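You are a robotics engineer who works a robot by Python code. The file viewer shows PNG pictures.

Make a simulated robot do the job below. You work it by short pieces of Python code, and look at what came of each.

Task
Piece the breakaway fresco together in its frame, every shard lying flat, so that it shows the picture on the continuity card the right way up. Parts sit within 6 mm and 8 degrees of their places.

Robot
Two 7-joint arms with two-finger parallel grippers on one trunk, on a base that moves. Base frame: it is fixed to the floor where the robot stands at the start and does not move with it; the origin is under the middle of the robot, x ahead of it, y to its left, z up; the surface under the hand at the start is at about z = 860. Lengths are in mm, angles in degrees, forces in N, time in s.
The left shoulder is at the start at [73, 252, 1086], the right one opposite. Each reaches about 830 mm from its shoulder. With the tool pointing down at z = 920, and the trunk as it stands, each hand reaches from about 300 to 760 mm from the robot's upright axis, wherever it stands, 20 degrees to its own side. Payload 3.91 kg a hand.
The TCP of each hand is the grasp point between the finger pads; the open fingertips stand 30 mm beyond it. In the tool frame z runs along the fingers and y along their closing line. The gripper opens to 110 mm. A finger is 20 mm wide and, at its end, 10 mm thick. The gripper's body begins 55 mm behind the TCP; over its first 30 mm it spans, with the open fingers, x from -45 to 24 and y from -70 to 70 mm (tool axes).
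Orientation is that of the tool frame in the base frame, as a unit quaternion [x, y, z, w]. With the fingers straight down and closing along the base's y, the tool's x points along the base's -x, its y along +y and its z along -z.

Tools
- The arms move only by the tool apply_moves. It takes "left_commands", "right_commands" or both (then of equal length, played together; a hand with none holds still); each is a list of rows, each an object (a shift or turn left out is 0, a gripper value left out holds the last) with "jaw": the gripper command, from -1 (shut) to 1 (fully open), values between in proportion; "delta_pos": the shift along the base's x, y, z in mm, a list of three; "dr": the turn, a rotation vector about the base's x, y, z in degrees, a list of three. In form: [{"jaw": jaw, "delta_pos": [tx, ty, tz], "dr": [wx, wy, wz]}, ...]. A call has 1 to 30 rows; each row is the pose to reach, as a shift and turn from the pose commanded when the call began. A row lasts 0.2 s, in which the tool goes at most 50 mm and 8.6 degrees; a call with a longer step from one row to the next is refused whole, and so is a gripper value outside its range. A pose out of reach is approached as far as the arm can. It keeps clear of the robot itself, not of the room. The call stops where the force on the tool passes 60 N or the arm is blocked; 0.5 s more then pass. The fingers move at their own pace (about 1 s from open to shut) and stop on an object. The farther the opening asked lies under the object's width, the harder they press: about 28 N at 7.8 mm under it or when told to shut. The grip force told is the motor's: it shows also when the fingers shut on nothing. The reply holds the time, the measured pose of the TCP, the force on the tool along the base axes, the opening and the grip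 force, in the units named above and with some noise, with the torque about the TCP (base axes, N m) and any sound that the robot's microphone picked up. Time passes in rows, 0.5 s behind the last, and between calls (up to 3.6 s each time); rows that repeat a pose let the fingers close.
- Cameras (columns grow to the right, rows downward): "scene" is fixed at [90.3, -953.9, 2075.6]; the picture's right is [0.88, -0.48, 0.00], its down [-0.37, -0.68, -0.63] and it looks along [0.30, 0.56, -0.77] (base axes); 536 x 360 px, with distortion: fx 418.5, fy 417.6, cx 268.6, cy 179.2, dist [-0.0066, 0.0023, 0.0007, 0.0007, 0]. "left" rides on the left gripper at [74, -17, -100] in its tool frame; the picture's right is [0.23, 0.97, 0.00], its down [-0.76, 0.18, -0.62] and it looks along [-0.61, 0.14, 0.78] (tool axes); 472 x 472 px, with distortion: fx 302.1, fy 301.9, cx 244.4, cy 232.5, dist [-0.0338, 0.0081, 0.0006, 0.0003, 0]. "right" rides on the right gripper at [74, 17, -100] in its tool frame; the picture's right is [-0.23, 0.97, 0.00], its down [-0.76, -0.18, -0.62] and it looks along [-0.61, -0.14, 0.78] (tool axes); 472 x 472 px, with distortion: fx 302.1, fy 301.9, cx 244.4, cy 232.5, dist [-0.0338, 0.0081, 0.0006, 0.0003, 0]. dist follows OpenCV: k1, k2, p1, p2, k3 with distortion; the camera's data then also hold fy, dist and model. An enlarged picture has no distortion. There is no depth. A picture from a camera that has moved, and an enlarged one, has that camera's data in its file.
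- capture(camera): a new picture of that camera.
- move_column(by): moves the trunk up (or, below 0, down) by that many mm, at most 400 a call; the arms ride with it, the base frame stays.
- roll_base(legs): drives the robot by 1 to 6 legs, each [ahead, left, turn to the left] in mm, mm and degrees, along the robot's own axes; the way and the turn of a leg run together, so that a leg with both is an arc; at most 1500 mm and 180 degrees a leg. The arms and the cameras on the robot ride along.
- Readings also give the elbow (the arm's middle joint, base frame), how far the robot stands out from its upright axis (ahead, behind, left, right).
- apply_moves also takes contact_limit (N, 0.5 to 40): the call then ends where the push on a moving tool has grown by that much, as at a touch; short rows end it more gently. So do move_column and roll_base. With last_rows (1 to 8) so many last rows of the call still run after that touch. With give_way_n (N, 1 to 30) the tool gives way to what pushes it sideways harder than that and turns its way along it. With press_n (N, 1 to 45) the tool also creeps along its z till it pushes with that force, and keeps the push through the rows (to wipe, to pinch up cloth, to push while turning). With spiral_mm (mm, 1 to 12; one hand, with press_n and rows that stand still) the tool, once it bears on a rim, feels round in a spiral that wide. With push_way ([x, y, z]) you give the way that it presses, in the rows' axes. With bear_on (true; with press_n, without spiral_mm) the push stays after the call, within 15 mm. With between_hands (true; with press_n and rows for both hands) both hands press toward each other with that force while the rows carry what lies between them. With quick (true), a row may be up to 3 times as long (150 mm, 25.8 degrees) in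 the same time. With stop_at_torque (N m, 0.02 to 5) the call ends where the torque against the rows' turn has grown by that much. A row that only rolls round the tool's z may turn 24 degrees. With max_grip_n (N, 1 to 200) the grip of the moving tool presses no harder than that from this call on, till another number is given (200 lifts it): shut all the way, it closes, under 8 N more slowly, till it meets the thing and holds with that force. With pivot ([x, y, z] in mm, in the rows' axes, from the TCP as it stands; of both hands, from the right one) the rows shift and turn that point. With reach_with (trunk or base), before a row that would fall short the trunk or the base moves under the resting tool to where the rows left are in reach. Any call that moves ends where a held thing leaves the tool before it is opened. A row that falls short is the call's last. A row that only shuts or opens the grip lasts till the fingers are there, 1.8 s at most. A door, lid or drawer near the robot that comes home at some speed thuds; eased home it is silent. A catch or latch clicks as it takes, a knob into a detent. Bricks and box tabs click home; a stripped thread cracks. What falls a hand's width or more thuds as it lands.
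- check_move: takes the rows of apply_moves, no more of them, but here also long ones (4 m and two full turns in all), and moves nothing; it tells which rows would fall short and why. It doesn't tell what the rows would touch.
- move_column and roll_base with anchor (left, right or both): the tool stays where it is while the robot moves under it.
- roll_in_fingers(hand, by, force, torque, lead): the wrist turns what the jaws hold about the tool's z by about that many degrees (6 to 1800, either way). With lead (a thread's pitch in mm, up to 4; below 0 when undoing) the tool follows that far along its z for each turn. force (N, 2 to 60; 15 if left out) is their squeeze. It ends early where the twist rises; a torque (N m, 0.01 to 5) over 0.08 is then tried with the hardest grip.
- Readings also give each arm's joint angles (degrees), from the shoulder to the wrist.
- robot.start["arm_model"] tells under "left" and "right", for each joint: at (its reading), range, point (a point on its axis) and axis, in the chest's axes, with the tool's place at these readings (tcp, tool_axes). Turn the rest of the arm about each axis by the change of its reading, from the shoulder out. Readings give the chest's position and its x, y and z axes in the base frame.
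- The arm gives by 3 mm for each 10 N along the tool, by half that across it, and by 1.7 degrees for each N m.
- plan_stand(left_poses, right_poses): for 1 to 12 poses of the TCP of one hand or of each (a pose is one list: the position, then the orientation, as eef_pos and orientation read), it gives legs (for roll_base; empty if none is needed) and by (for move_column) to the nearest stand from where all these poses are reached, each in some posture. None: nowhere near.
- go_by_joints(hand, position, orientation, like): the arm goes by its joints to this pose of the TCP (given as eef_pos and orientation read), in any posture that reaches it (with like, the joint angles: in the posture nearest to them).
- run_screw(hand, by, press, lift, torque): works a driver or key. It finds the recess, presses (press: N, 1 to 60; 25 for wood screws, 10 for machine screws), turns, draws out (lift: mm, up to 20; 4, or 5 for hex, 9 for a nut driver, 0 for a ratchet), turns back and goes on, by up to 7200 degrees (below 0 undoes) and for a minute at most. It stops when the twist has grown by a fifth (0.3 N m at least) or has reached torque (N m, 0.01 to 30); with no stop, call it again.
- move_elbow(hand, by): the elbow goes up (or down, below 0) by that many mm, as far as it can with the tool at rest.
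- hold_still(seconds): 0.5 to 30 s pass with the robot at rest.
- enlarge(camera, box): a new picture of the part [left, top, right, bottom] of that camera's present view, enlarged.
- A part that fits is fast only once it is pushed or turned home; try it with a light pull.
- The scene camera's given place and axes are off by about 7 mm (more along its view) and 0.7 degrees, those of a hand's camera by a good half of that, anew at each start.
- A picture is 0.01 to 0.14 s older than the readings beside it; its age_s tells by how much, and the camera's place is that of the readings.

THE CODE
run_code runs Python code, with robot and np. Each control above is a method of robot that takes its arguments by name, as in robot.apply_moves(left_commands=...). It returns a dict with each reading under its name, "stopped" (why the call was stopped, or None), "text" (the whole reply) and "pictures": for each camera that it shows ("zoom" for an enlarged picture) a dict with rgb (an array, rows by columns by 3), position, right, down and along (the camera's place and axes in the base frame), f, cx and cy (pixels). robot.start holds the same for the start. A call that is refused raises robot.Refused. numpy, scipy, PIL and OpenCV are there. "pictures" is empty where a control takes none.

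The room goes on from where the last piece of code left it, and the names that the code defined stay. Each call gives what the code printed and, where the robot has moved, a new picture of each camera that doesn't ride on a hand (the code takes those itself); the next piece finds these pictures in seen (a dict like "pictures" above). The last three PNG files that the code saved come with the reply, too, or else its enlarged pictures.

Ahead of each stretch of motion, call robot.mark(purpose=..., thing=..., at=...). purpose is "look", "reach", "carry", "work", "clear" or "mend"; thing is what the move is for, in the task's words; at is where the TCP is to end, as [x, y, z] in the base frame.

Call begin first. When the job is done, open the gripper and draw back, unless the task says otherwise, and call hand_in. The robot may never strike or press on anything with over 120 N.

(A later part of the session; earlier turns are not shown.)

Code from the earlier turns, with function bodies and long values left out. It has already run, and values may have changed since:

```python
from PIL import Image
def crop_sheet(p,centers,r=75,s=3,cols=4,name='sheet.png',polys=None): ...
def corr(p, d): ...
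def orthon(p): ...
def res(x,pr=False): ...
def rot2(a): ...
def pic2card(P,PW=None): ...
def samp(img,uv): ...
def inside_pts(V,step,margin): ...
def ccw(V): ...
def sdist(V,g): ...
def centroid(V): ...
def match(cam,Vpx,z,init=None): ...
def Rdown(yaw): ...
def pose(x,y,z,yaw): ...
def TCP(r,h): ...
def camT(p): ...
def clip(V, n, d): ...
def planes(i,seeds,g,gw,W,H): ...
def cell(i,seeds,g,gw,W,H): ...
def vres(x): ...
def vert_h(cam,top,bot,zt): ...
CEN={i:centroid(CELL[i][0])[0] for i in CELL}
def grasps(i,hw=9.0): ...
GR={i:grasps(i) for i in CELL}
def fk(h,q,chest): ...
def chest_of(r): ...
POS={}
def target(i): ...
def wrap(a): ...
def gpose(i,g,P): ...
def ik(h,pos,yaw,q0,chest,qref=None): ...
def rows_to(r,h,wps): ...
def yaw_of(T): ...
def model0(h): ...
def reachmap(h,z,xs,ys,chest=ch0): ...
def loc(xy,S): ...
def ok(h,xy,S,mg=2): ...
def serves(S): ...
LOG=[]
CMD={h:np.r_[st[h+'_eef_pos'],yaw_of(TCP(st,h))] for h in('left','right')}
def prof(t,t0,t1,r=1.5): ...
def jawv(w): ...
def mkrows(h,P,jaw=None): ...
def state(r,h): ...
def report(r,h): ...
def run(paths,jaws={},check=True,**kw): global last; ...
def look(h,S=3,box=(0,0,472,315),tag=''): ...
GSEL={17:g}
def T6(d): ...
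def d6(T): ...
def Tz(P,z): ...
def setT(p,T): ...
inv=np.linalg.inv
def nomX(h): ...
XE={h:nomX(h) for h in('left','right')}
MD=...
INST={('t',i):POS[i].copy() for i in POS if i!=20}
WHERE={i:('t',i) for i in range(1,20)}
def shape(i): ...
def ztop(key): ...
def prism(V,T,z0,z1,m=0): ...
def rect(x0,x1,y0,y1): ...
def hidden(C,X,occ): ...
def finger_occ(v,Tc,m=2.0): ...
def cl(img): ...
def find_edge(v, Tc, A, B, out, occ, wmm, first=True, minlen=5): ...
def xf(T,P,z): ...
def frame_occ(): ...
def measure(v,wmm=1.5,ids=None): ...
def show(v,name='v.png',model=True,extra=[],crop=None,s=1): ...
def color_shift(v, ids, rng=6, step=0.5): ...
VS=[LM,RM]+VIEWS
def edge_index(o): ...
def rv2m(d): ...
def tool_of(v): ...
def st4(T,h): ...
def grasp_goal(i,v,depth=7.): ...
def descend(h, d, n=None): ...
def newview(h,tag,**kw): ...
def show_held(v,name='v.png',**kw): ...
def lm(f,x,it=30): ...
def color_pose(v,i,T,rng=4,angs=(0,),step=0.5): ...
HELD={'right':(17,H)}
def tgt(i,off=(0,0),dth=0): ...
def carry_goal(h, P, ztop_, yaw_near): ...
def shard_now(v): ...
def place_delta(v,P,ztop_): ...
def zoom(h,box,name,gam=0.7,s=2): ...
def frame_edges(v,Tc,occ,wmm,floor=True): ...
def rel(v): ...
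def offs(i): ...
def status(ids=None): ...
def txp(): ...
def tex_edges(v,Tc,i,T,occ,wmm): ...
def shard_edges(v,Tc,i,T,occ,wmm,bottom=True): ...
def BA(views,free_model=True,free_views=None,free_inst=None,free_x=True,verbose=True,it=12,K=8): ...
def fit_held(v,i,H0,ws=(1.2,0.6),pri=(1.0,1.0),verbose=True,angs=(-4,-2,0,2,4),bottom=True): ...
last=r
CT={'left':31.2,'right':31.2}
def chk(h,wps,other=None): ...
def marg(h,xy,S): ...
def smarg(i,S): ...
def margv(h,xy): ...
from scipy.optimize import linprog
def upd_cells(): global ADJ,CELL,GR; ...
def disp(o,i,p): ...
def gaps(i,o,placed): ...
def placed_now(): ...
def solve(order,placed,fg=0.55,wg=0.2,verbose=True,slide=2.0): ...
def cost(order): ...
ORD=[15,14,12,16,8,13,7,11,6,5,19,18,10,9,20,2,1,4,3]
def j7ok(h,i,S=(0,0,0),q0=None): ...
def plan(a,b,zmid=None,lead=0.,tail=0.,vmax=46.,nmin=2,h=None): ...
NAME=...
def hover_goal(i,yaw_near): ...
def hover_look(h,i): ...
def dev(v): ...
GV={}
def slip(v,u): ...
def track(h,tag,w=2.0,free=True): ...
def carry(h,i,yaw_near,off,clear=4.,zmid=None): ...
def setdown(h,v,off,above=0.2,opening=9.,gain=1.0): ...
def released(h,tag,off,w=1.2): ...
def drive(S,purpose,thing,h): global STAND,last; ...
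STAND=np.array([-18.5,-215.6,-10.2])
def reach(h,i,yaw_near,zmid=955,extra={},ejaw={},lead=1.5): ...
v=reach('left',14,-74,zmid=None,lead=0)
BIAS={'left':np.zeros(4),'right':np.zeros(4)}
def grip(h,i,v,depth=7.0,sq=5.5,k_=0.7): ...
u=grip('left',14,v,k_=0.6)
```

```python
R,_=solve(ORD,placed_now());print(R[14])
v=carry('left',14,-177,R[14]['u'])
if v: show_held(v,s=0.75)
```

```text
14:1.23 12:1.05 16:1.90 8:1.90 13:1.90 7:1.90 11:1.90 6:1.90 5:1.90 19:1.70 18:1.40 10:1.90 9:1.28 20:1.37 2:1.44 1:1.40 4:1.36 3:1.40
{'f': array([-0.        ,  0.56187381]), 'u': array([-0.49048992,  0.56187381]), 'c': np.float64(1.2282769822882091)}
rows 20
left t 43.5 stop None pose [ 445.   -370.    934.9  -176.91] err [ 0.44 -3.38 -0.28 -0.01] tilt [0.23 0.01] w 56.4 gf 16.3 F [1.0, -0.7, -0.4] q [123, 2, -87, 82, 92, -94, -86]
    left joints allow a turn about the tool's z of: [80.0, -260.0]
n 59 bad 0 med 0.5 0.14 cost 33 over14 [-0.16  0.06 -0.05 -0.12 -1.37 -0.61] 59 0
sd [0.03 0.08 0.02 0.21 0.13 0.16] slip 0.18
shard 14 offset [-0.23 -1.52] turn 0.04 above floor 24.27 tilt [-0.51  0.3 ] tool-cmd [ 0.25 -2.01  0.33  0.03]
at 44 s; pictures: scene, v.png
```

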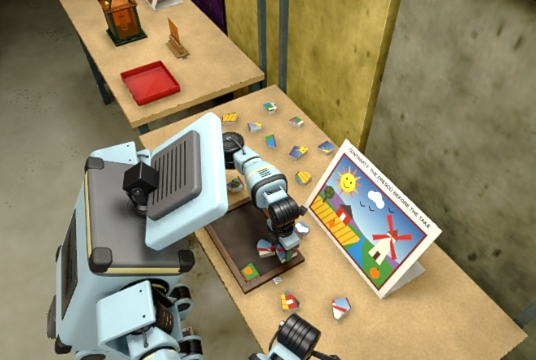

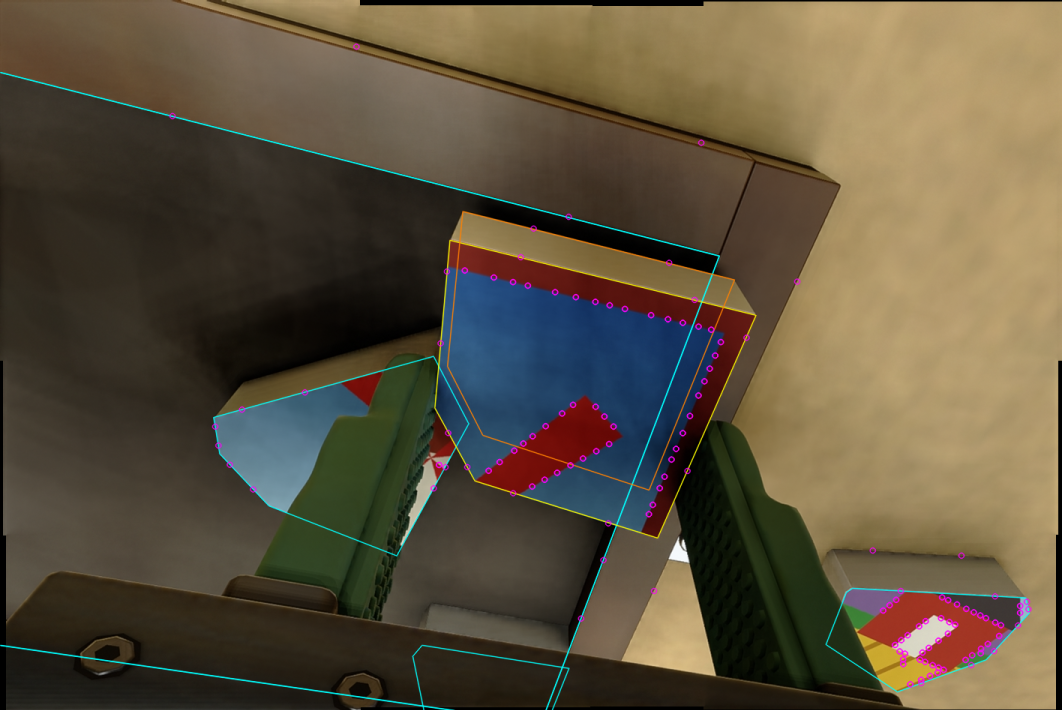

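```python
def overlap(A,B):
    # separation of two convex polygons (below 0: they overlap)
    s=-99
    for P,Q in((A,B),(B,A)):
        P=ccw(P);E=np.roll(P,-1,0)-P;N=np.stack([E[:,1],-E[:,0]],1);N/=np.linalg.norm(N,axis=1)[:,None]
        s=max(s,((Q@N.T).min(0)-(P*N).sum(1)).max())
    return s
def finger_clear(h,off,opening=4.5):
    i,H=HELD[h];Tt=Tz(tgt(i,off),0)@inv(XE[h]@H);w=last[h+'_width']/2;out={}
    for s in(1,-1):
        F=xf(Tt,rect(-10,10,*sorted((s*w,s*(w+10+opening)))),30)[:,:2]
        for j,k in WHERE.items():
            if k is not None and k[0]=='f':
                d=overlap(F,xf(Tz(INST[k],0),shape(j)[0],0)[:,:2])
                if d<3: out[s,j]=round(d,1)
    return out
def now_gaps(v):
    T,s=shard_now(v);i=v['held'][0];F=MD['fr'];Tb=xf(T,np.zeros((1,2)),-MD['th'])[0]
    o=np.r_[rot2(-F[2])@(Tb[:2]-F[:2])-CEN[i],wrap(s[3]-np.degrees(F[2]))];print('bottom offset',o.round(2),'gaps',gaps(i,o,placed_now()))
def lower(h,v,off,above,k_=0.6,tag=None,limit=3,n=None,dth=0,bottom=True):
    i=HELD[h][0];d=place_delta(v,tgt(i,off,dth),MD['zfl']+MD['th']+above);T=shard_now(v)[0]
    if bottom: d[:2]+=T[:2,2]*MD['th']*0.8
    e=dev(v);d+=(e-BIAS[h])*k_;print('delta',d.round(2))
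    N=n or 4;t=np.arange(1,N+1.);P=CMD[h]+d*prof(t,0,2,0.7)[:,None];P[:,2]=CMD[h][2]+d[2]*prof(t,0.0 if abs(d[2])<6 else 1.0,N,1.0)
    robot.mark(purpose='carry',thing=NAME[i],at=P[-1,:3].tolist())
    r=run({h:P},**(dict(contact_limit=limit) if limit else {}))
    if r is None: return
    v=track(h,tag or f'low{i}');now_gaps(v);return v
print(finger_clear('left',R[14]['f']))
BIAS['left']=np.array([0,-1.0,0,0])
v=lower('left',v,R[14]['u'],21.3,k_=0.7,limit=None,n=3)
```

```text
{(-1, 15): np.float64(-11.2)}
delta [-0.34  1.45 -2.74 -0.01]
left t 44.6 stop None pose [ 443.3  -367.4   933.   -176.79] err [-0.92 -2.23  0.56  0.11] tilt [0.11 0.  ] w 56.4 gf 16.6 F [1.1, 0.5, -1.0] q [122, 2, -87, 83, 92, -93, -86]
    left joints allow a turn about the tool's z of: [80.0, -260.0]
n 63 bad 0 med 0.53 0.12 cost 30 low14 [-0.17  0.12 -0.    0.76 -0.52  0.21] 63 0
sd [0.03 0.07 0.02 0.19 0.12 0.15] slip 0.2
shard 14 offset [-0.93  0.32] turn 0.1 above floor 21.54 tilt [-0.46  0.31] tool-cmd [-0.19 -1.66  0.35  0.11]
bottom offset [-0.78  0.21  0.1 ] gaps {'T': [1.46, 1.57], 15: [1.39, 1.38], 'R': [0.82, 0.92]}
at 45 s; pictures: scene, 759_zoom.png, 760_zoom.png, 761_zoom.png
```

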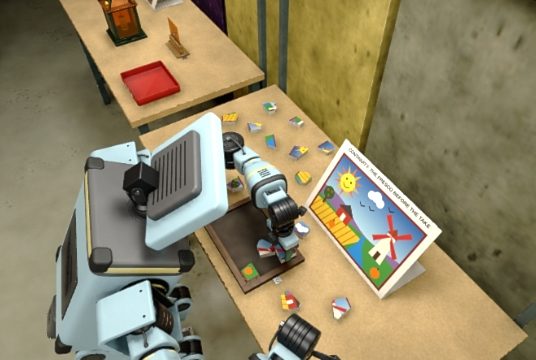

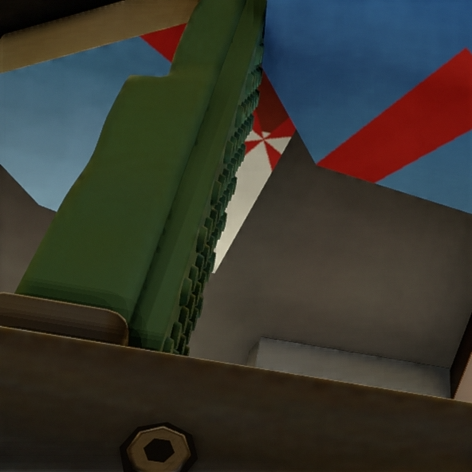

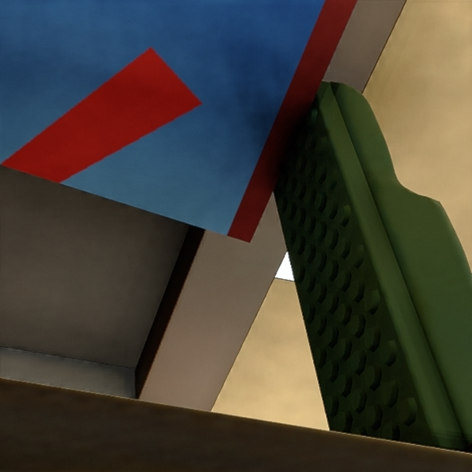

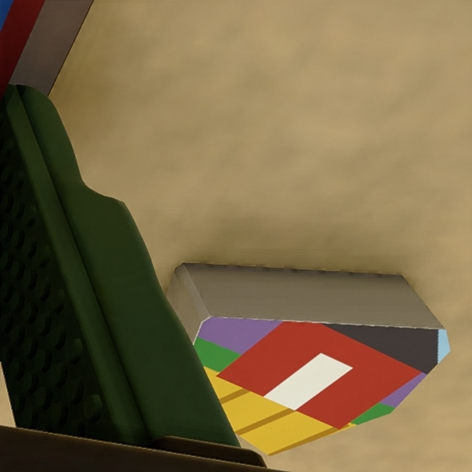

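```python
BIAS['left']=np.array([-0.1,-1.5,0.1,0])
v=lower('left',v,(-0.45,0.55),8.7,k_=0.7,limit=3,n=4)
show_held(v,crop=(300,200,1100,900),s=0.8)
```

```text
delta [  0.28   0.24 -12.67  -0.02]
left t 45.9 stop None pose [ 443.   -367.6   920.4  -176.79] err [-1.49 -2.67  0.62  0.14] tilt [0.23 0.01] w 56.4 gf 16.1 F [-0.1, 0.2, -1.1] q [121, 2, -88, 83, 90, -92, -86]
    left joints allow a turn about the tool's z of: [80.0, -260.0]
n 52 bad 0 med 0.5 0.14 cost 25 low14 [-0.19  0.14 -0.01  0.66 -1.19  0.95] 52 0
sd [0.02 0.08 0.02 0.2  0.1  0.16] slip 0.24
shard 14 offset [-1.28  0.8 ] turn 0.11 above floor 8.23 tilt [-0.59  0.32] tool-cmd [-0.89 -1.44 -0.32  0.15]
bottom offset [-1.08  0.68  0.11] gaps {'T': [1.76, 1.88], 15: [0.83, 0.82], 'R': [1.29, 1.4]}
at 46 s; pictures: scene, v.png
```

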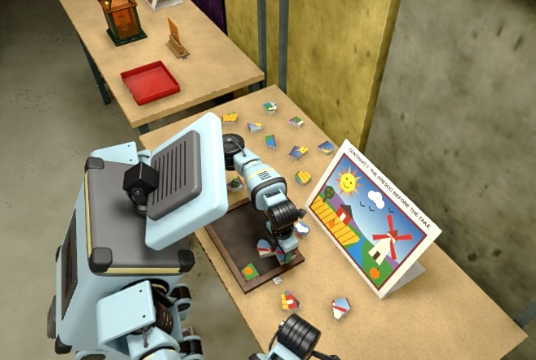

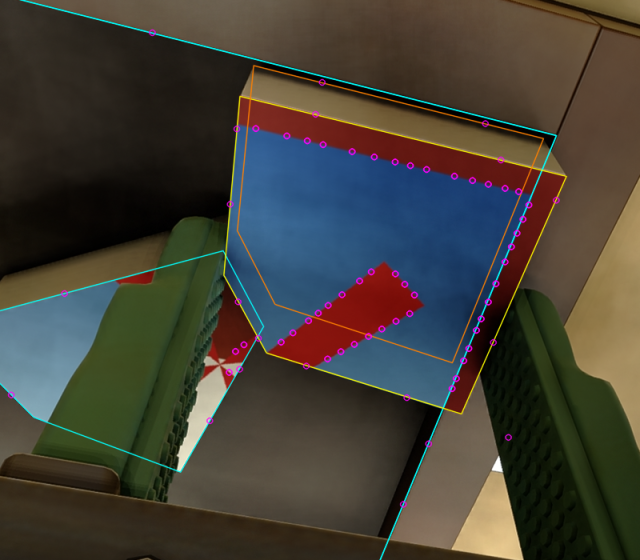

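```python
def letgo(h,v,off,above=None,opening=8.,k_=0.0,dth=0):
    i=HELD[h][0];T,s=shard_now(v);d=place_delta(v,tgt(i,off,dth),s[2] if above is None else MD['zfl']+MD['th']+above);d[:2]+=T[:2,2]*MD['th']*0.5;d+=(dev(v)-BIAS[h])*k_;print('delta',d.round(2))
    P=CMD[h]+np.array([[.7,.7,.5,.7],[1,1,1,1],[1,1,1,1],[1,1,1,1],[1,1,1,1]])*d
    robot.mark(purpose='carry',thing=NAME[i],at=P[-1,:3].tolist());w=last[h+'_width']+opening
    if run({h:P},{h:[None]*3+[w,w]}) is None: return
    return released(h,f'rel{i}',off)
v=letgo('left',v,(0.15,0.25),8.5);show(v,crop=(200,100,1200,900),s=0.8)
```

```text
delta [ 1.35 -0.4   0.27 -0.11]
left t 47.2 stop None pose [ 445.   -367.2   920.3  -176.79] err [-0.85 -1.87  0.25  0.25] tilt [0.23 0.01] w 64.8 gf 0.1 F [0.8, 0.4, -0.4] q [121, 2, -88, 83, 90, -92, -86]
    left joints allow a turn about the tool's z of: [80.0, -260.0]
n 101 bad 1 med 0.62 0.17 cost 59 rel14 [-0.13 -0.02  0.   -0.11 -0.31  0.09] 101 1
dev [-0.97 -1.56  0.16  0.25]
{14: [-0.1, 0.3, -0.04]}
gaps {'T': [0.86, 0.82], 15: [1.72, 1.66], 'R': [0.99, 0.95]}
at 47 s; pictures: scene, v.png
```

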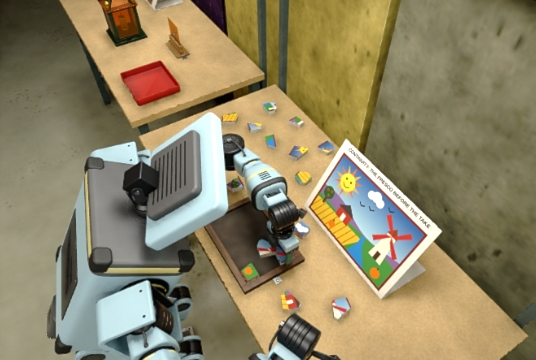

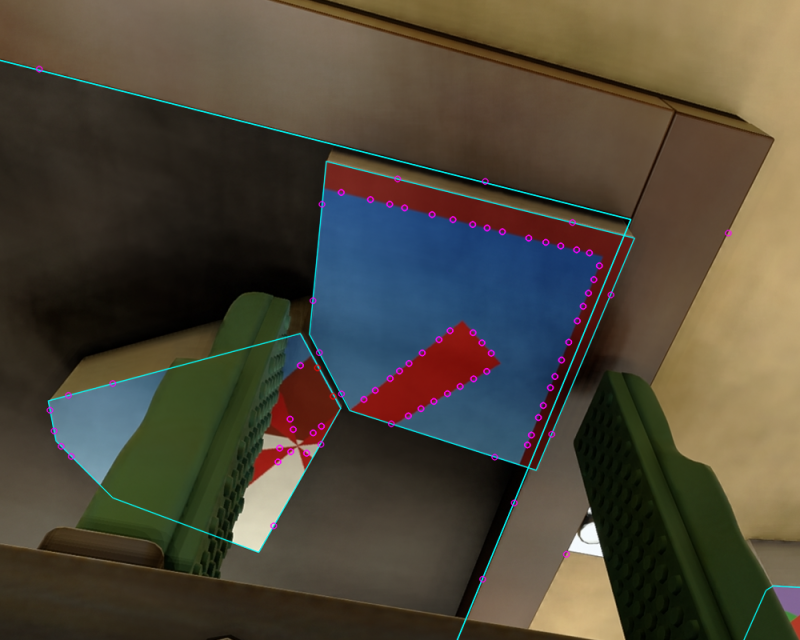

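```python
CMD['left']+=[-0.8,-1.5,0.1,0.15];BIAS['left']=np.zeros(4)
GSEL[12]=GR[12][0]
v=reach('left',12,-94)
if v:
    show(v,'a.png',s=0.5)
    if sum(o['key']==WHERE[12] for o in v['obs'])>25:
        u=grip('left',12,v);show_held(u,'b.png',crop=(300,200,1100,900),s=0.7)
```

```text
rows 13
left t 50.3 stop None pose [560.1  -29.4  935.2  -93.73] err [ 1.7   1.64  0.51 -0.06] tilt [0.08 0.08] w 76.8 gf 0.0 F [-0.4, 0.2, -1.2] q [125, 51, -88, 98, 93, -94, -37]
    left joints allow a turn about the tool's z of: [130.0, -210.0]
colour shift [-0.   0.5] 0.12
n 2033 bad 2 med 0.36 0.17 cost 718 {'g': '0.60±0.01', 'W': '279.61±0.26', 'H': '184.63±0.17', 'iw': '279.82±0.26', 'ih': '185.02±0.17', 'rim': '20.10±0.03', 'ztab': '859.85±0.36', 'th': '19.93±0.05', 'zrim': '879.04±0.36', 'zfl': '867.88±0.36', 'th_': '184.70±0.17', 'tw': '279.79±0.26', 'ox': '0.06±0.02', 'oy': '0.02±0.02'} fr [ 383.64 -259.85] 3.12
XE [[-0.21, -0.18, -0.34, 73.66, -19.54, -99.67], [-0.2, -0.02, -0.31, 73.91, 14.43, -97.17]] fing 4.2

[-0.12 -0.02  0.01 -0.07 -0.19 -0.8 ] 104 1
dev [ 1.51  1.58  1.31 -0.08] delta [ -0.54  -0.52 -31.11   0.08]
left t 52.4 stop None pose [557.4  -31.9  903.5  -93.73] err [-0.46 -0.34 -0.09 -0.14] tilt [-0.08  0.08] w 55.6 gf 16.0 F [0.3, -0.4, -0.4] q [121, 51, -89, 98, 90, -91, -36]
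    left joints allow a turn about the tool's z of: [130.0, -200.0]
held 12 n 39 edge res [0.7 0.7 0.4 0.3 0.1 1. ] tex 0.35 change [ 0.1  -0.01 -0.06  0.38  0.92  0.39] depth 6.26 xy [ 1.1  -4.31] tilt [0.08 0.02]
true depth 7.46 expected w 56.3 grasp pt in tool [1.1  0.01]
at 52 s; pictures: scene, a.png, b.png
```

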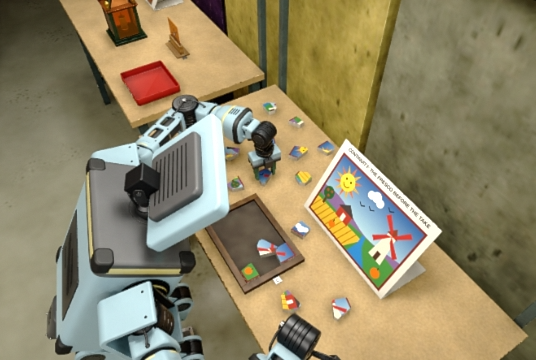

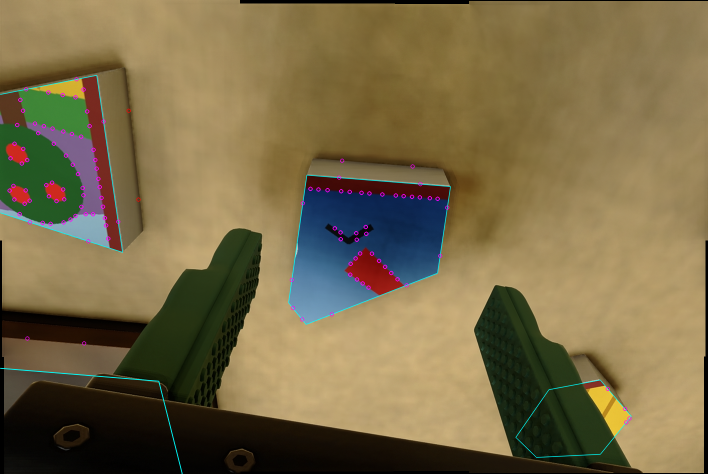

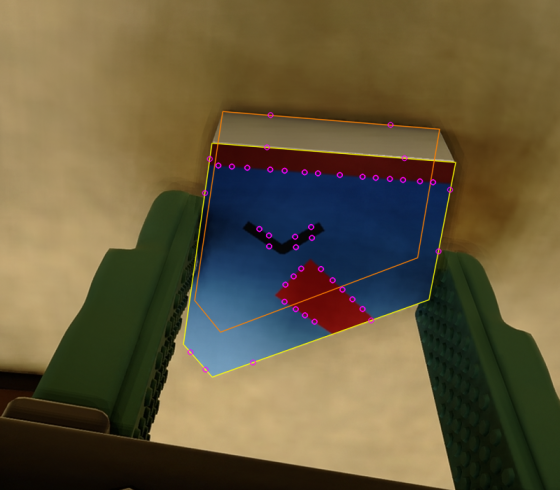

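```python
def entry(i,f,cap=1.8,slide=4.):
    pl=placed_now();A=[];B=[]
    for l,n,a,b,g0 in ADJ[i]:
        if isinstance(l,str) or l in pl:
            A.append([n[0],n[1],1,0,0]);B.append(g0+(min(n@disp(pl[l],l,p) for p in(a,b)) if l in pl else 0))
    for k in(0,1):
        for s in(1,-1):
            r=[0]*5;r[k]=s;r[3+k]=-1;A.append(r);B.append(s*f[k])
    s=linprog([0,0,-1,.08,.08],A,B,bounds=[(-9,9)]*2+[(-3,cap),(0,slide),(0,slide)]);return s.x[:2],s.x[2]
def aims(i):
    R,_=solve(ORD,placed_now());f=R[i]['f'];u,c=entry(i,f);print('final',f.round(2),gaps(i,np.r_[f,0],placed_now()),'entry',u.round(2),round(c,2));return f,u
f,u=aims(12);print(finger_clear('left',f),finger_clear('left',u))
v=carry('left',12,-186,u,clear=3)
if v: now_gaps(v);show_held(v,s=0.6)
```

```text
12:1.13 16:1.90 8:1.90 13:1.90 7:1.90 11:1.90 6:1.90 5:1.90 19:1.66 18:1.40 10:1.90 9:1.31 20:1.40 2:1.42 1:1.40 4:1.36 3:1.40
final [0.05 0.81] {'T': [0.69, 0.69], 15: [0.68, 0.55], 14: [1.8, 1.84]} entry [-0.92  4.81] 1.66
{(1, 14): np.float64(-14.2), (1, 15): np.float64(-6.0)} {(1, 14): np.float64(-10.2), (1, 15): np.float64(-9.9)}
rows 15
left t 55.9 stop None pose [ 446.   -307.2   932.6  -185.62] err [-2.01 -2.38 -1.87  0.03] tilt [ 0.34 -0.13] w 55.6 gf 16.6 F [-0.1, 0.2, -0.4] q [123, 12, -87, 95, 93, -93, -93]
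    left joints allow a turn about the tool's z of: [70.0, -290.0]
n 76 bad 0 med 0.41 0.15 cost 21 over12 [ 0.19  0.04  0.02 -0.11 -0.28 -0.52] 76 0
sd [0.07 0.07 0.04 0.19 0.22 0.2 ] slip 0.25
shard 12 offset [-2.96  2.84] turn 0.01 above floor 21.59 tilt [-0.31 -0.08] tool-cmd [-2.1  -2.1  -1.35  0.01]
bottom offset [-2.85  2.86  0.01] gaps {'T': [3.58, 3.59], 15: [-0.86, -0.98], 14: [3.98, 4.02]}
at 56 s; pictures: scene, v.png
```

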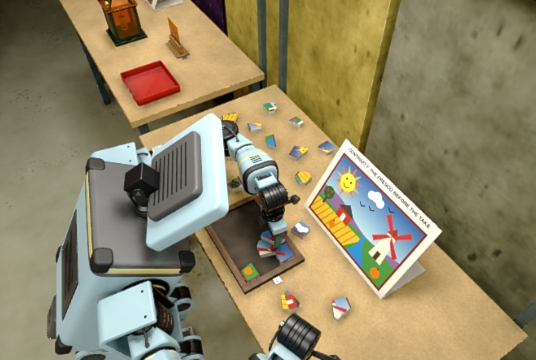

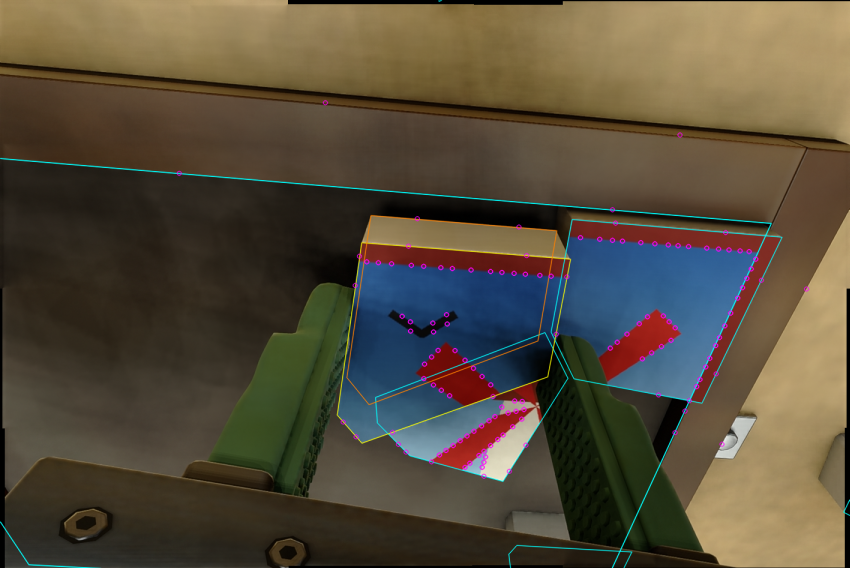

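```python
def settle(h,s=1.0):
    global last
    r=robot.hold_still(seconds=s);last=r;LOG.append(r);report(r,h);v=track(h,f'set{HELD[h][0]}');now_gaps(v);return v
v=settle('left',1.0);show_held(v,s=0.3)
```

```text
left t 56.9 stop None pose [ 446.2  -307.    932.9  -185.62] err [-1.81 -2.18 -1.57  0.03] tilt [ 0.34 -0.13] w 55.6 gf 16.8 F [0.1, 0.4, -0.3] q [123, 12, -87, 95, 93, -93, -93]
n 76 bad 0 med 0.34 0.14 cost 21 set12 [ 0.2   0.03 -0.04 -0.16 -0.26 -0.51] 76 0
sd [0.07 0.07 0.04 0.19 0.22 0.2 ] slip 0.26
shard 12 offset [-2.81  3.03] turn 0.07 above floor 21.88 tilt [-0.3  -0.09] tool-cmd [-1.95 -1.91 -1.06  0.07]
bottom offset [-2.7   3.05  0.07] gaps {'T': [3.4, 3.47], 15: [-0.67, -0.73], 14: [4.16, 4.24]}
at 57 s; pictures: scene, v.png
```

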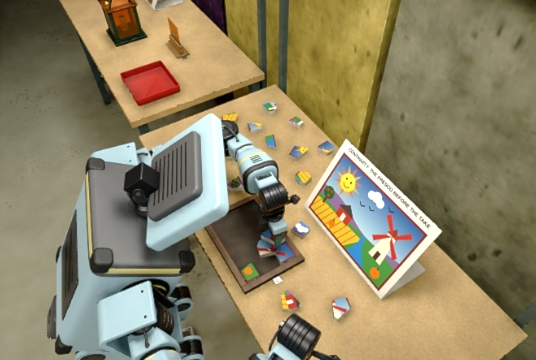

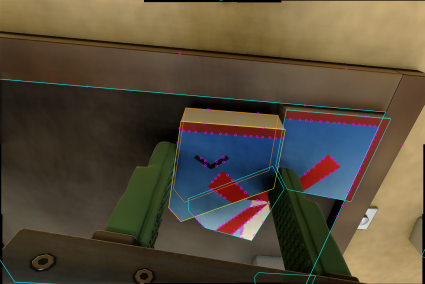

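```python
v=lower('left',v,u,21.5,k_=0.7,limit=None,n=3);show_held(v,s=0.3)
print([ (r['t'],r['chest position']) for r in LOG[-6:]])
```

```text
delta [ 0.34  0.52 -1.12 -0.02]
left t 57.5 stop None pose [ 448.3  -306.6   933.4  -185.62] err [-0.05 -2.31  0.05  0.05] tilt [ 0.34 -0.13] w 55.6 gf 16.1 F [0.5, 0.7, -0.7] q [123, 13, -87, 95, 92, -93, -93]
    left joints allow a turn about the tool's z of: [70.0, -290.0]
n 78 bad 0 med 0.4 0.15 cost 22 low12 [ 0.16  0.01 -0.06 -0.64 -0.4   0.26] 78 0
sd [0.05 0.07 0.04 0.18 0.17 0.18] slip 0.26
shard 12 offset [-1.15  3.51] turn 0.09 above floor 21.6 tilt [-0.28 -0.05] tool-cmd [-0.64 -1.84 -0.22  0.12]
bottom offset [-1.05  3.52  0.09] gaps {'T': [1.74, 1.82], 15: [0.98, 0.95], 14: [4.55, 4.64]}
[(47.2, [33.4, -226.3, 1100.1]), (50.3, [36.5, -227.5, 1094.3]), (52.4, [36.5, -227.4, 1094.3]), (55.9, [36.0, -228.4, 1097.8]), (56.9, [36.0, -228.4, 1097.8]), (57.5, [36.0, -228.4, 1097.8])]
at 58 s; pictures: scene, v.png
```

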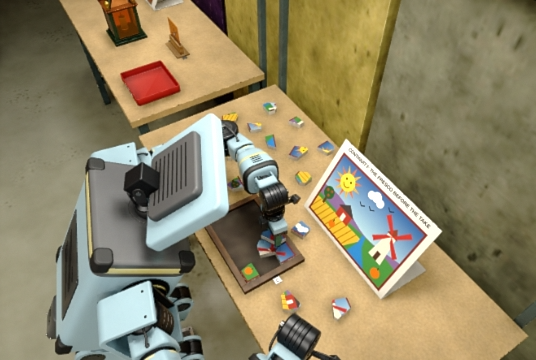

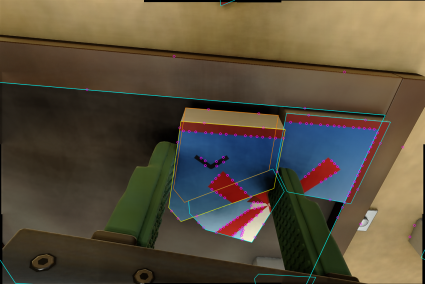

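```python
for r in LOG: print(r['t'],r['robot x, y, heading'],r['chest position'],np.round(r['chest axes'],4)[[0,2]].tolist())
Image.new('RGB',(8,8)).save('v.png')
```

```text
2.4 [-3.5, -2.3, -0.0] [55.1, 0.1, 1097.9] [[0.8601, 0.0, -0.5102], [0.5102, 0.0, 0.8601]]
4.8 [-3.5, -2.3, -0.0] [57.0, 0.3, 1095.3] [[0.8583, 0.0, -0.5131], [0.5131, -0.0001, 0.8583]]
7.3 [-3.5, -2.3, -0.0] [57.0, 0.4, 1095.3] [[0.8583, 0.0, -0.5131], [0.5131, 0.0, 0.8583]]
11.5 [-3.5, -2.3, -0.0] [55.6, 0.3, 1098.9] [[0.861, 0.0, -0.5087], [0.5087, 0.0, 0.861]]
12.8 [-3.5, -2.3, -0.0] [55.6, 0.3, 1098.9] [[0.861, 0.0, -0.5087], [0.5087, 0.0, 0.861]]
14.3 [-3.5, -2.3, -0.0] [55.3, 0.6, 1098.9] [[0.8611, -0.0001, -0.5085], [0.5085, 0.0002, 0.8611]]
17.0 [-3.5, -2.3, -0.0] [55.6, 0.3, 1098.9] [[0.861, 0.0, -0.5087], [0.5087, 0.0, 0.861]]
21.9 [-3.5, -2.3, -0.0] [55.0, -0.2, 1097.0] [[0.8598, 0.0001, -0.5106], [0.5106, -0.0001, 0.8598]]
23.9 [-3.5, -2.3, -0.0] [55.0, 0.0, 1097.0] [[0.8598, 0.0, -0.5107], [0.5107, 0.0, 0.8598]]
28.2 [-3.5, -2.3, -0.0] [55.1, -0.5, 1097.9] [[0.8607, 0.0, -0.5091], [0.5091, 0.0, 0.8607]]
29.7 [-3.5, -2.3, -0.0] [55.1, -0.5, 1097.9] [[0.8607, 0.0, -0.5091], [0.5091, 0.0, 0.8607]]
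31.8 [-3.5, -2.3, -0.0] [55.2, -0.4, 1097.9] [[0.8607, 0.0, -0.5091], [0.5091, 0.0001, 0.8607]]
34.4 [-19.3, -218.6, -10.2] [35.9, -225.4, 1097.4] [[0.8471, -0.1526, -0.509], [0.5011, -0.0894, 0.8608]]
37.1 [-19.3, -219.1, -10.2] [34.3, -229.2, 1100.6] [[0.8483, -0.1526, -0.5071], [0.4991, -0.0899, 0.8619]]
39.2 [-19.3, -219.1, -10.2] [34.4, -229.2, 1100.6] [[0.8482, -0.1526, -0.5072], [0.4992, -0.0898, 0.8618]]
43.5 [-19.3, -219.0, -10.2] [33.4, -226.1, 1100.1] [[0.8488, -0.1527, -0.5062], [0.4982, -0.0895, 0.8624]]
44.6 [-19.3, -219.1, -10.2] [33.4, -226.4, 1100.1] [[0.8488, -0.1527, -0.5062], [0.4982, -0.0896, 0.8624]]
45.9 [-19.3, -219.1, -10.2] [33.4, -226.3, 1100.1] [[0.8488, -0.1527, -0.5061], [0.4981, -0.0896, 0.8624]]
47.2 [-19.3, -219.1, -10.2] [33.4, -226.3, 1100.1] [[0.8488, -0.1527, -0.5061], [0.4981, -0.0896, 0.8625]]
50.3 [-19.3, -219.1, -10.2] [36.5, -227.5, 1094.3] [[0.8455, -0.1521, -0.5119], [0.5038, -0.0907, 0.859]]
52.4 [-19.3, -219.1, -10.2] [36.5, -227.4, 1094.3] [[0.8454, -0.1521, -0.5119], [0.5039, -0.0906, 0.859]]
55.9 [-19.3, -219.1, -10.2] [36.0, -228.4, 1097.8] [[0.8466, -0.1523, -0.5099], [0.5019, -0.0903, 0.8602]]
56.9 [-19.3, -219.1, -10.2] [36.0, -228.4, 1097.8] [[0.8466, -0.1523, -0.5099], [0.5019, -0.0903, 0.8602]]
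57.5 [-19.3, -219.1, -10.2] [36.0, -228.4, 1097.8] [[0.8466, -0.1523, -0.5099], [0.5019, -0.0903, 0.8602]]
at 58 s; pictures: v.png
```

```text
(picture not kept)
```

```python
v=lower('left',v,(-0.8,4.6),8.5,k_=0.0,limit=3,n=4);show_held(v,crop=(300,200,1100,900),s=0.6)
```

```text
delta [  0.2    1.1  -13.1   -0.09]
left t 58.8 stop None pose [ 448.2  -304.1   919.2  -185.62] err [-0.36 -0.9  -1.05  0.14] tilt [ 0.34 -0.13] w 55.6 gf 16.8 F [0.2, -0.9, -0.5] q [122, 13, -88, 95, 91, -92, -93]
    left joints allow a turn about the tool's z of: [70.0, -260.0]
n 80 bad 0 med 0.37 0.16 cost 25 low12 [ 0.25 -0.04  0.01  0.3  -0.41 -0.28] 80 0
sd [0.05 0.06 0.03 0.14 0.14 0.16] slip 0.23
shard 12 offset [-0.2   5.91] turn 0.02 above floor 7.95 tilt [-0.24 -0.15] tool-cmd [-0.02 -0.53 -0.77  0.13]
bottom offset [-0.11  5.96  0.02] gaps {'T': [0.84, 0.86], 15: [3.04, 2.93], 14: [6.96, 7.0]}
at 59 s; pictures: scene, v.png
```

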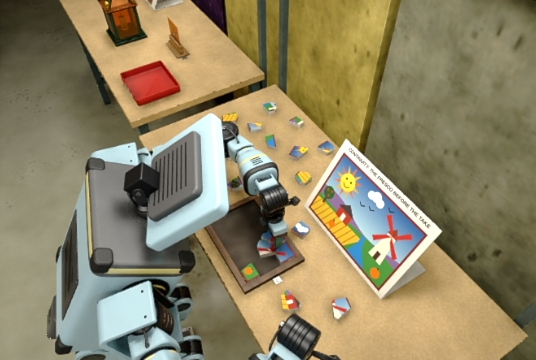

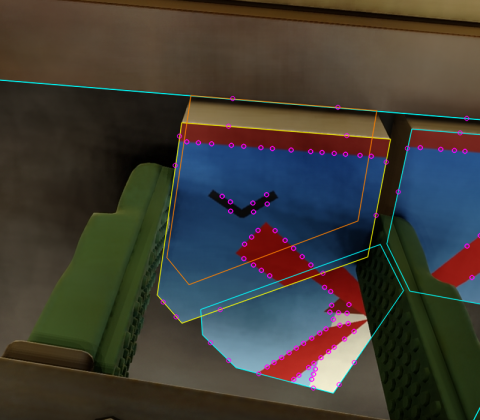

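```python
def letgo(h,v,off,above=None,opening=8.,k_=0.5,dth=0):
    i=HELD[h][0];T,s=shard_now(v);d=place_delta(v,tgt(i,off,dth),s[2] if above is None else MD['zfl']+MD['th']+above);d[:2]+=T[:2,2]*MD['th']*0.5;d+=(dev(v)-BIAS[h])*k_;print('delta',d.round(2))
    n=2 if np.linalg.norm(d[:3])<2.5 else 4;u=prof(np.arange(1,n+1.),0,n,1);P=CMD[h]+np.r_[u,1,1,1][:,None]*d
    robot.mark(purpose='carry',thing=NAME[i],at=P[-1,:3].tolist());w=last[h+'_width']+opening
    if run({h:P},{h:[None]*(n+1)+[w,w]}) is None: return
    return released(h,f'rel{i}',off)
v=letgo('left',v,(0.1,0.7),8.5);show(v,crop=(200,100,1200,900),s=0.6)
```

```text
delta [ 0.53 -5.48  0.16  0.05]
left t 60.4 stop None pose [ 448.7  -309.3   920.7  -185.84] err [-0.39 -0.63  0.28 -0.13] tilt [0.01 0.23] w 63.9 gf 0.1 F [0.4, 0.4, 0.1] q [122, 12, -88, 94, 92, -93, -94]
    left joints allow a turn about the tool's z of: [70.0, -260.0]
n 130 bad 0 med 0.94 0.35 cost 89 rel12 [-0.02  0.01 -0.22  0.15  0.09 -0.07] 130 0
dev [-0.25 -0.74  0.35  0.09]
{12: [0.58, 0.98, -0.09]}
gaps {'T': [0.21, 0.13], 15: [1.28, 1.05], 14: [1.96, 1.94]}
at 60 s; pictures: scene, v.png
```

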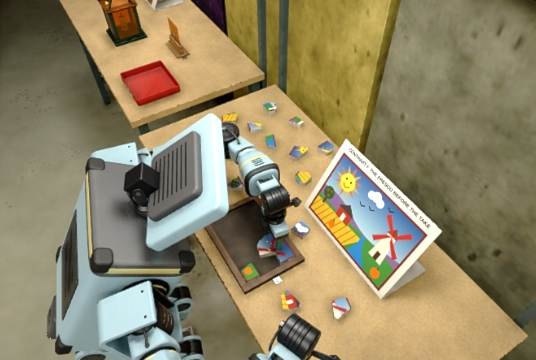

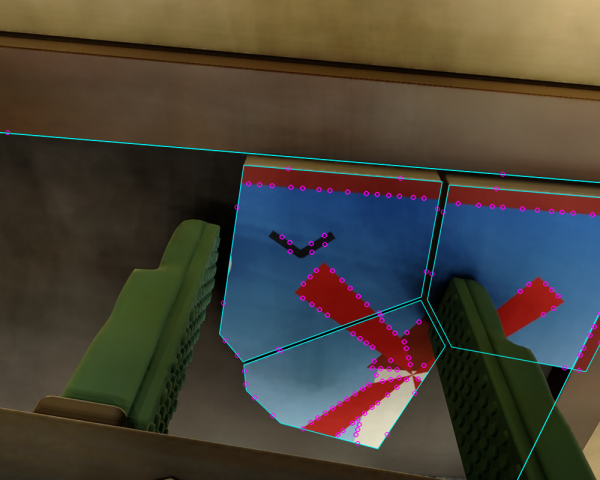

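```python
def released(h,tag,off,w=1.2):
    i,H=HELD[h];HELD[h]=None;k=('f',i,len(VS));INST[k]=tgt(i,off);WHERE[i]=k
    v=newview(h,tag);prev=[u for u in VS if u['hand']==h][-1]
    v['Tc'][:3,3]+=(tool_of(prev)[:3,3]-prev['T'][:3,3])
    others=[j for j,kk in WHERE.items() if kk is not None and kk[0]=='f' and j!=i]
    measure(v,w);BA([v],False,[v],[k],False,verbose=0,K=50);refit(v,others,[k]);VS.append(v);print('dev',dev(v).round(2));status([i]);pl=placed_now();print('gaps',gaps(i,pl[i],pl));return v
def refit(v,ids,keep=[],thr=0.3):
    # shards in the frame may have been nudged: test each with a pose of its own
    old={};measure(v,0.8)
    for l in ids:
        if sum(o['key']==WHERE[l] for o in v['obs'])>14:
            k2=('f',l,len(VS)+0.5);old[l]=WHERE[l];INST[k2]=INST[old[l]].copy();v['where'][l]=k2
    for rep in range(2):
        BA([v],False,[v],keep,False,verbose=0,K=3) if rep==0 and False else None
        measure(v,0.8);BA([v],False,None if False else [],keep+[v['where'][l] for l in old],False,verbose=0)
    mv={l:(INST[v['where'][l]]-INST[ko]) for l,ko in old.items()}
    for l,ko in old.items():
        dd=mv[l]
        if np.hypot(*dd[:2])+20*abs(dd[2])>thr: WHERE[l]=v['where'][l];print('shard',l,'moved',dd[:2].round(2),np.degrees(dd[2]).round(2))
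        else: v['where'][l]=ko
    measure(v,0.5);BA([v],False,[v],keep+[WHERE[l] for l in old if WHERE[l]!=old[l]],False,verbose=2)
refit(v,[14,15],[WHERE[12]]);status()
def pick(h,i,yaw,depth=6.8,**kw):
    v=reach(h,i,yaw,**kw)
    if not v: return
    n=[o for o in v['obs'] if o['key']==WHERE[i]]
    if len(n)<14 or sum(o['bad'] for o in n)>2 or np.linalg.norm(v['pe'][3:])>3: print('CHECK');show(v);return
    u=grip(h,i,v,depth,k_=0.9)
    if u: show_held(u,'b.png',crop=(300,200,1100,900),s=0.6)
    return u
GSEL[16]=GR[16][0];print(GSEL[16])
u=pick('left',16,-159)
```

```text
n 132 bad 1 med 0.89 0.34 cost 89 rel12 [-0.05  0.01 -0.24  0.15  0.07 -0.05] 132 1
{12: [0.58, 0.99, -0.08], 14: [-0.15, 0.2, -0.05], 15: [0.49, 1.22, 0.12], 17: [-0.23, -0.34, -0.31]}
{'sc': np.float64(1.4), 'edge': 3, 'kind': 'edge12', 'phi': np.float64(4.4), 'mar': np.float64(0.0), 't': np.float64(9.0), 'tB': np.float64(0.0), 'w': np.float64(47.0), 'ang': np.float64(85.65328034120972), 'p': array([58.72066602,  0.06754652])}
rows 7
left t 62.2 stop None pose [ 561.   -306.6   935.4  -159.38] err [-1.33 -1.94  0.62 -0.36] tilt [0.05 0.36] w 66.7 gf 0.0 F [0.3, 0.5, -0.4] q [123, 7, -87, 66, 91, -94, -90]
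    left joints allow a turn about the tool's z of: [80.0, -260.0]
colour shift [-0.7 -0.9] 0.078
n 2533 bad 2 med 0.36 0.16 cost 842 {'g': '0.58±0.01', 'W': '279.57±0.25', 'H': '184.50±0.17', 'iw': '279.83±0.25', 'ih': '185.01±0.16', 'rim': '20.07±0.03', 'ztab': '859.86±0.34', 'th': '19.91±0.05', 'zrim': '879.09±0.33', 'zfl': '867.88±0.34', 'th_': '184.57±0.16', 'tw': '279.77±0.25', 'ox': '0.05±0.01', 'oy': '0.03±0.02'} fr [ 383.63 -259.93] 3.12
XE [[-0.2, -0.19, -0.38, 73.65, -19.53, -99.68], [-0.21, -0.02, -0.31, 73.92, 14.45, -97.16]] fing 4.2

[ 0.02  0.07  0.04  0.89 -0.11  0.41] 58 0
dev [-0.54 -1.52  0.21 -0.4 ] delta [-2.000e-02  4.000e-02 -3.063e+01  1.000e-02]
left t 64.0 stop None pose [ 563.5  -306.    903.9  -159.38] err [ 1.18 -1.37 -0.25 -0.37] tilt [-0.07 -0.25] w 45.9 gf 16.8 F [-0.5, 0.2, -0.8] q [120, 7, -88, 67, 89, -91, -90]
    left joints allow a turn about the tool's z of: [80.0, -260.0]
held 16 n 47 edge res [0.9 0.4 0.4 1.  1.5] tex 0.11 change [ 0.45 -0.05  0.33 -1.06  1.45 -1.  ] depth 5.05 xy [-8.93 -0.9 ] tilt [-0.15 -0.25]
true depth 6.26 expected w 47.0 grasp pt in tool [ 0.08 -0.3 ]
at 64 s; pictures: scene, b.png
```

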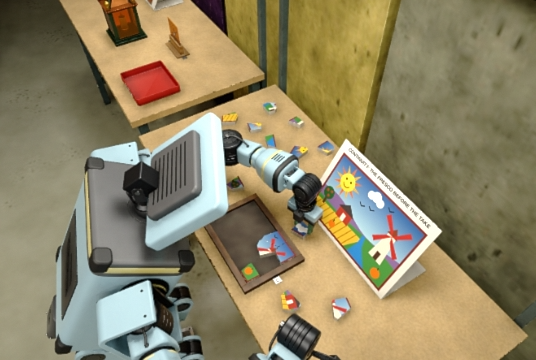

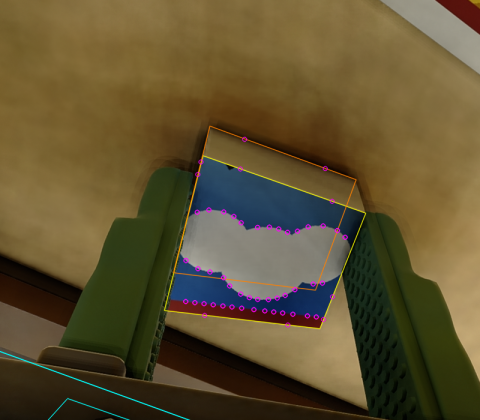

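```python
f,u=aims(16);u,c=entry(16,f,cap=2.5);print(u,c,finger_clear('left',f))
v=carry('left',16,-1,u,clear=6)
if v: now_gaps(v);refit(v,[12,14,15]);status();show_held(v,s=0.6)
```

```text
16:1.90 8:1.90 13:1.90 7:1.90 11:1.90 6:1.90 5:1.90 19:1.65 18:1.40 10:1.90 9:1.39 20:1.38 2:1.47 1:1.40 4:1.33 3:1.25
final [0.54 0.39] {'T': [0.2, 0.2], 12: [0.55, 0.63]} entry [-1.06  1.9 ] 1.8
[-1.76221294  2.71699611] 2.5 {(-1, 12): np.float64(-14.5)}
rows 23
left t 69.1 stop None pose [ 440.2  -254.7   937.9    -2.18] err [-0.24 -0.95 -0.75 -0.28] tilt [-0.11  0.  ] w 46.0 gf 17.1 F [-0.9, 1.3, -0.6] q [128, 22, -91, 104, 97, -90, 91]
    left joints allow a turn about the tool's z of: [260.0, -80.0]
n 120 bad 2 med 1.18 0.32 cost 121 over16 [-0.01 -0.01  0.02 -1.02  0.71 -0.04] 120 2
sd [0.02 0.06 0.02 0.14 0.08 0.11] slip 0.27
shard 16 offset [-1.02  2.36] turn -0.3 above floor 25.18 tilt [ 0.24 -0.27] tool-cmd [ 0.81 -0.28 -0.72 -0.3 ]
bottom offset [-1.1   2.45 -0.3 ] gaps {'T': [1.98, 1.71], 12: [2.48, 2.27]}
n 120 bad 2 med 1.22 0.32 cost 122 over16 [-0.01 -0.01  0.02 -1.02  0.71 -0.04] 120 2
{12: [0.6, 1.01, -0.08], 14: [-0.14, 0.26, -0.02], 15: [0.48, 1.21, 0.1], 17: [-0.31, -0.35, -0.32]}
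at 69 s; pictures: scene, v.png
```

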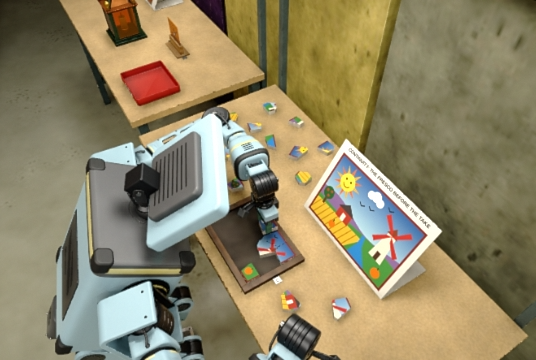

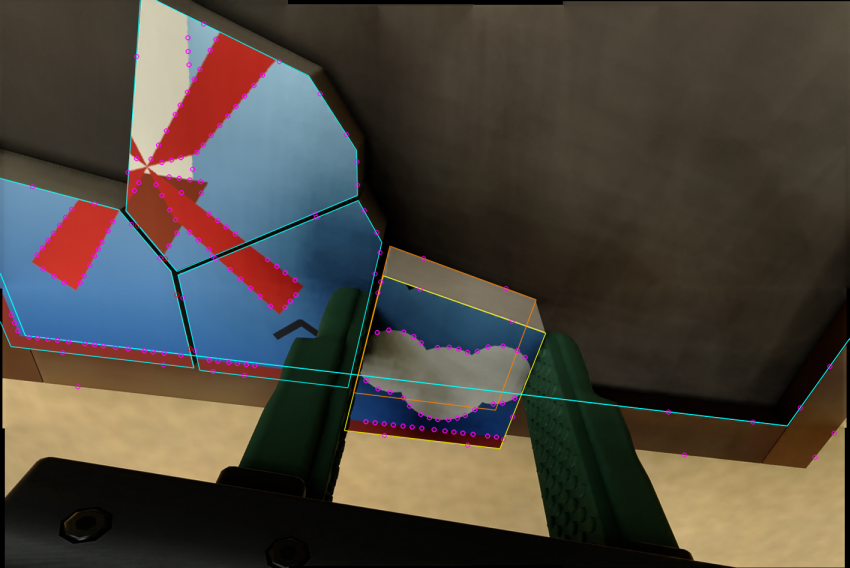

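```python
def flat(v,ids):
    for i in ids:
        k=v['where'][i];T0=Tz(INST[k],ztop(k));u={a:v[a] for a in('rgb','f','cx','cy','Tc','hand','w','cl')}
        fo=finger_occ;ho=[prism(shape(v['held'][0])[0],v['Tc']@v['held'][1],-MD['th'],0,2.0)] if v.get('held') else []
        globals()['finger_occ']=lambda a,b,m=2.0:fo(a,b,2.0)+ho
        try:
            H=fit_held(u,i,inv(v['Tc'])@T0,ws=(0.8,0.5),pri=(3,3),verbose=False,angs=None,bottom=False);d=d6(inv(T0)@v['Tc']@H)
            print(i,'n',len(u['hobs']),'tilt',d[:2].round(2),'turn',d[2].round(2),'shift',d[3:].round(2),'res',np.median([abs(o['res']).max() for o in u['hobs']]).round(2))
        except Exception as ex: print(i,'not seen')
        finally: globals()['finger_occ']=fo
flat(v,[12,14,15])
for o in v['obs']:
    if 'tx' not in o: print(o['key'],o['lab'],o['lev'],o['res'].round(1),round(o['sig'],2))
Image.new('RGB',(8,8)).save('v.png')
```

```text
12 n 23 tilt [0.37 0.5 ] turn 0.04 shift [-0.57  0.26  1.05] res 0.28
14 n 39 tilt [-0.2   0.43] turn -0.16 shift [-0.23  0.43  0.54] res 0.16
15 n 54 tilt [-0.39  0.05] turn -0.3 shift [ 0.04 -0.06 -0.13] res 0.19
F T 2 [0.4 0.5] 0.65
F T 3 [-0.6  0.8] 0.39
F L 2 [0.2 0.2] 0.7
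F L 3 [-0.4 -0.1] 0.44
('f', 12, 22) T 0 [-1.3 -0.6] 0.37
('f', 12, 22) 16 0 [2.  1.9] 0.44
('f', 12, 22) 20 0 [1.9 1.2] 0.39
('f', 12, 22) 15 0 [1.8 3.1] 0.34
('f', 12, 22) 14 0 [1.9 0.6] 0.35
('f', 14, 16) T 0 [0.9 2.2] 0.33
('f', 14, 16) 12 0 [3.8 2.6] 0.33
('f', 14, 16) 15 0 [3.  0.9] 0.34
('f', 14, 16) 19 0 [-2.1  0.9] 0.39
('f', 15, 11) 9 0 [-0.9 -0.5] 0.36
('f', 15, 11) 1 0 [-1.5  0.1] 0.36
('f', 15, 11) 19 0 [-1.3  2.7] 0.34
('f', 15, 11) 14 0 [4.1 3.4] 0.36
('f', 15, 11) 12 0 [-1.6  1.4] 0.34
('f', 15, 11) 20 0 [-0.2 -0.3] 0.4
at 69 s; pictures: v.png
```

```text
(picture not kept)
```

```python
import inspect
src=inspect.getsource(BA).replace("it=12,K=8):","it=12,K=8,tight=()):").replace("np.tile([3,3,.05],len(ks)+1)","np.ravel([[.25,.25,.005] if k in tight else [3,3,.05] for k in ['F']+ks])")
exec(src,globals());BASRC=src
def refit(v,ids,keep=[],thr=0.25):
    old={};measure(v,0.9)
    for l in ids:
        if sum(o['key']==WHERE[l] for o in v['obs'])>14:
            k2=('f',l,len(VS)+0.01*np.random.randint(1,99));old[l]=WHERE[l];INST[k2]=INST[old[l]].copy();v['where'][l]=k2
    new=[v['where'][l] for l in old];measure(v,0.9);BA([v],False,[v],keep+new,False,verbose=0,tight=new,K=30)
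    for l,ko in old.items():
        dd=INST[v['where'][l]]-INST[ko]
        if np.hypot(*dd[:2])+25*abs(dd[2])>thr: WHERE[l]=v['where'][l];print('shard',l,'moved',dd[:2].round(2),np.degrees(dd[2]).round(2))
        else: v['where'][l]=ko
    mv=[WHERE[l] for l in old if WHERE[l]!=old[l]];measure(v,0.6);BA([v],False,[v],keep+mv,False,verbose=2,tight=mv)
refit(v,[12,14,15]);status();rel(v)
v=lower('left',v,u,7.4,k_=0.8,limit=3,n=5);show_held(v,crop=(300,200,1100,900),s=0.6)
```

```text
shard 15 moved [ 0.08 -0.16] -0.21
n 120 bad 1 med 0.67 0.2 cost 85 over16 [-0.04 -0.02 -0.   -1.    0.59 -0.04] 120 1
{12: [0.6, 1.01, -0.08], 14: [-0.14, 0.26, -0.02], 15: [0.48, 1.08, -0.16], 17: [-0.31, -0.35, -0.32]}
shard 16 offset [-1.05  2.25] turn -0.28 above floor 25.19 tilt [ 0.23 -0.3 ] tool-cmd [ 0.78 -0.4  -0.71 -0.28]
delta [ -0.05  -0.02 -18.36   0.06]
left t 70.5 stop None pose [ 441.   -254.7   921.3    -2.18] err [ 0.62 -0.93  1.01 -0.34] tilt [-0.11  0.  ] w 46.0 gf 16.4 F [0.1, 0.2, -0.5] q [126, 22, -92, 105, 95, -89, 91]
    left joints allow a turn about the tool's z of: [260.0, -80.0]
n 109 bad 3 med 0.75 0.18 cost 96 low16 [ 0.02 -0.02  0.07  0.14  0.85  0.72] 109 3
sd [0.03 0.05 0.02 0.12 0.09 0.1 ] slip 0.41
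shard 16 offset [-1.37  2.53] turn -0.35 above floor 7.84 tilt [ 0.23 -0.23] tool-cmd [ 0.51 -0.08  0.29 -0.4 ]
bottom offset [-1.44  2.62 -0.35] gaps {'T': [2.35, 2.04], 12: [2.6, 2.35]}
at 71 s; pictures: scene, v.png
```

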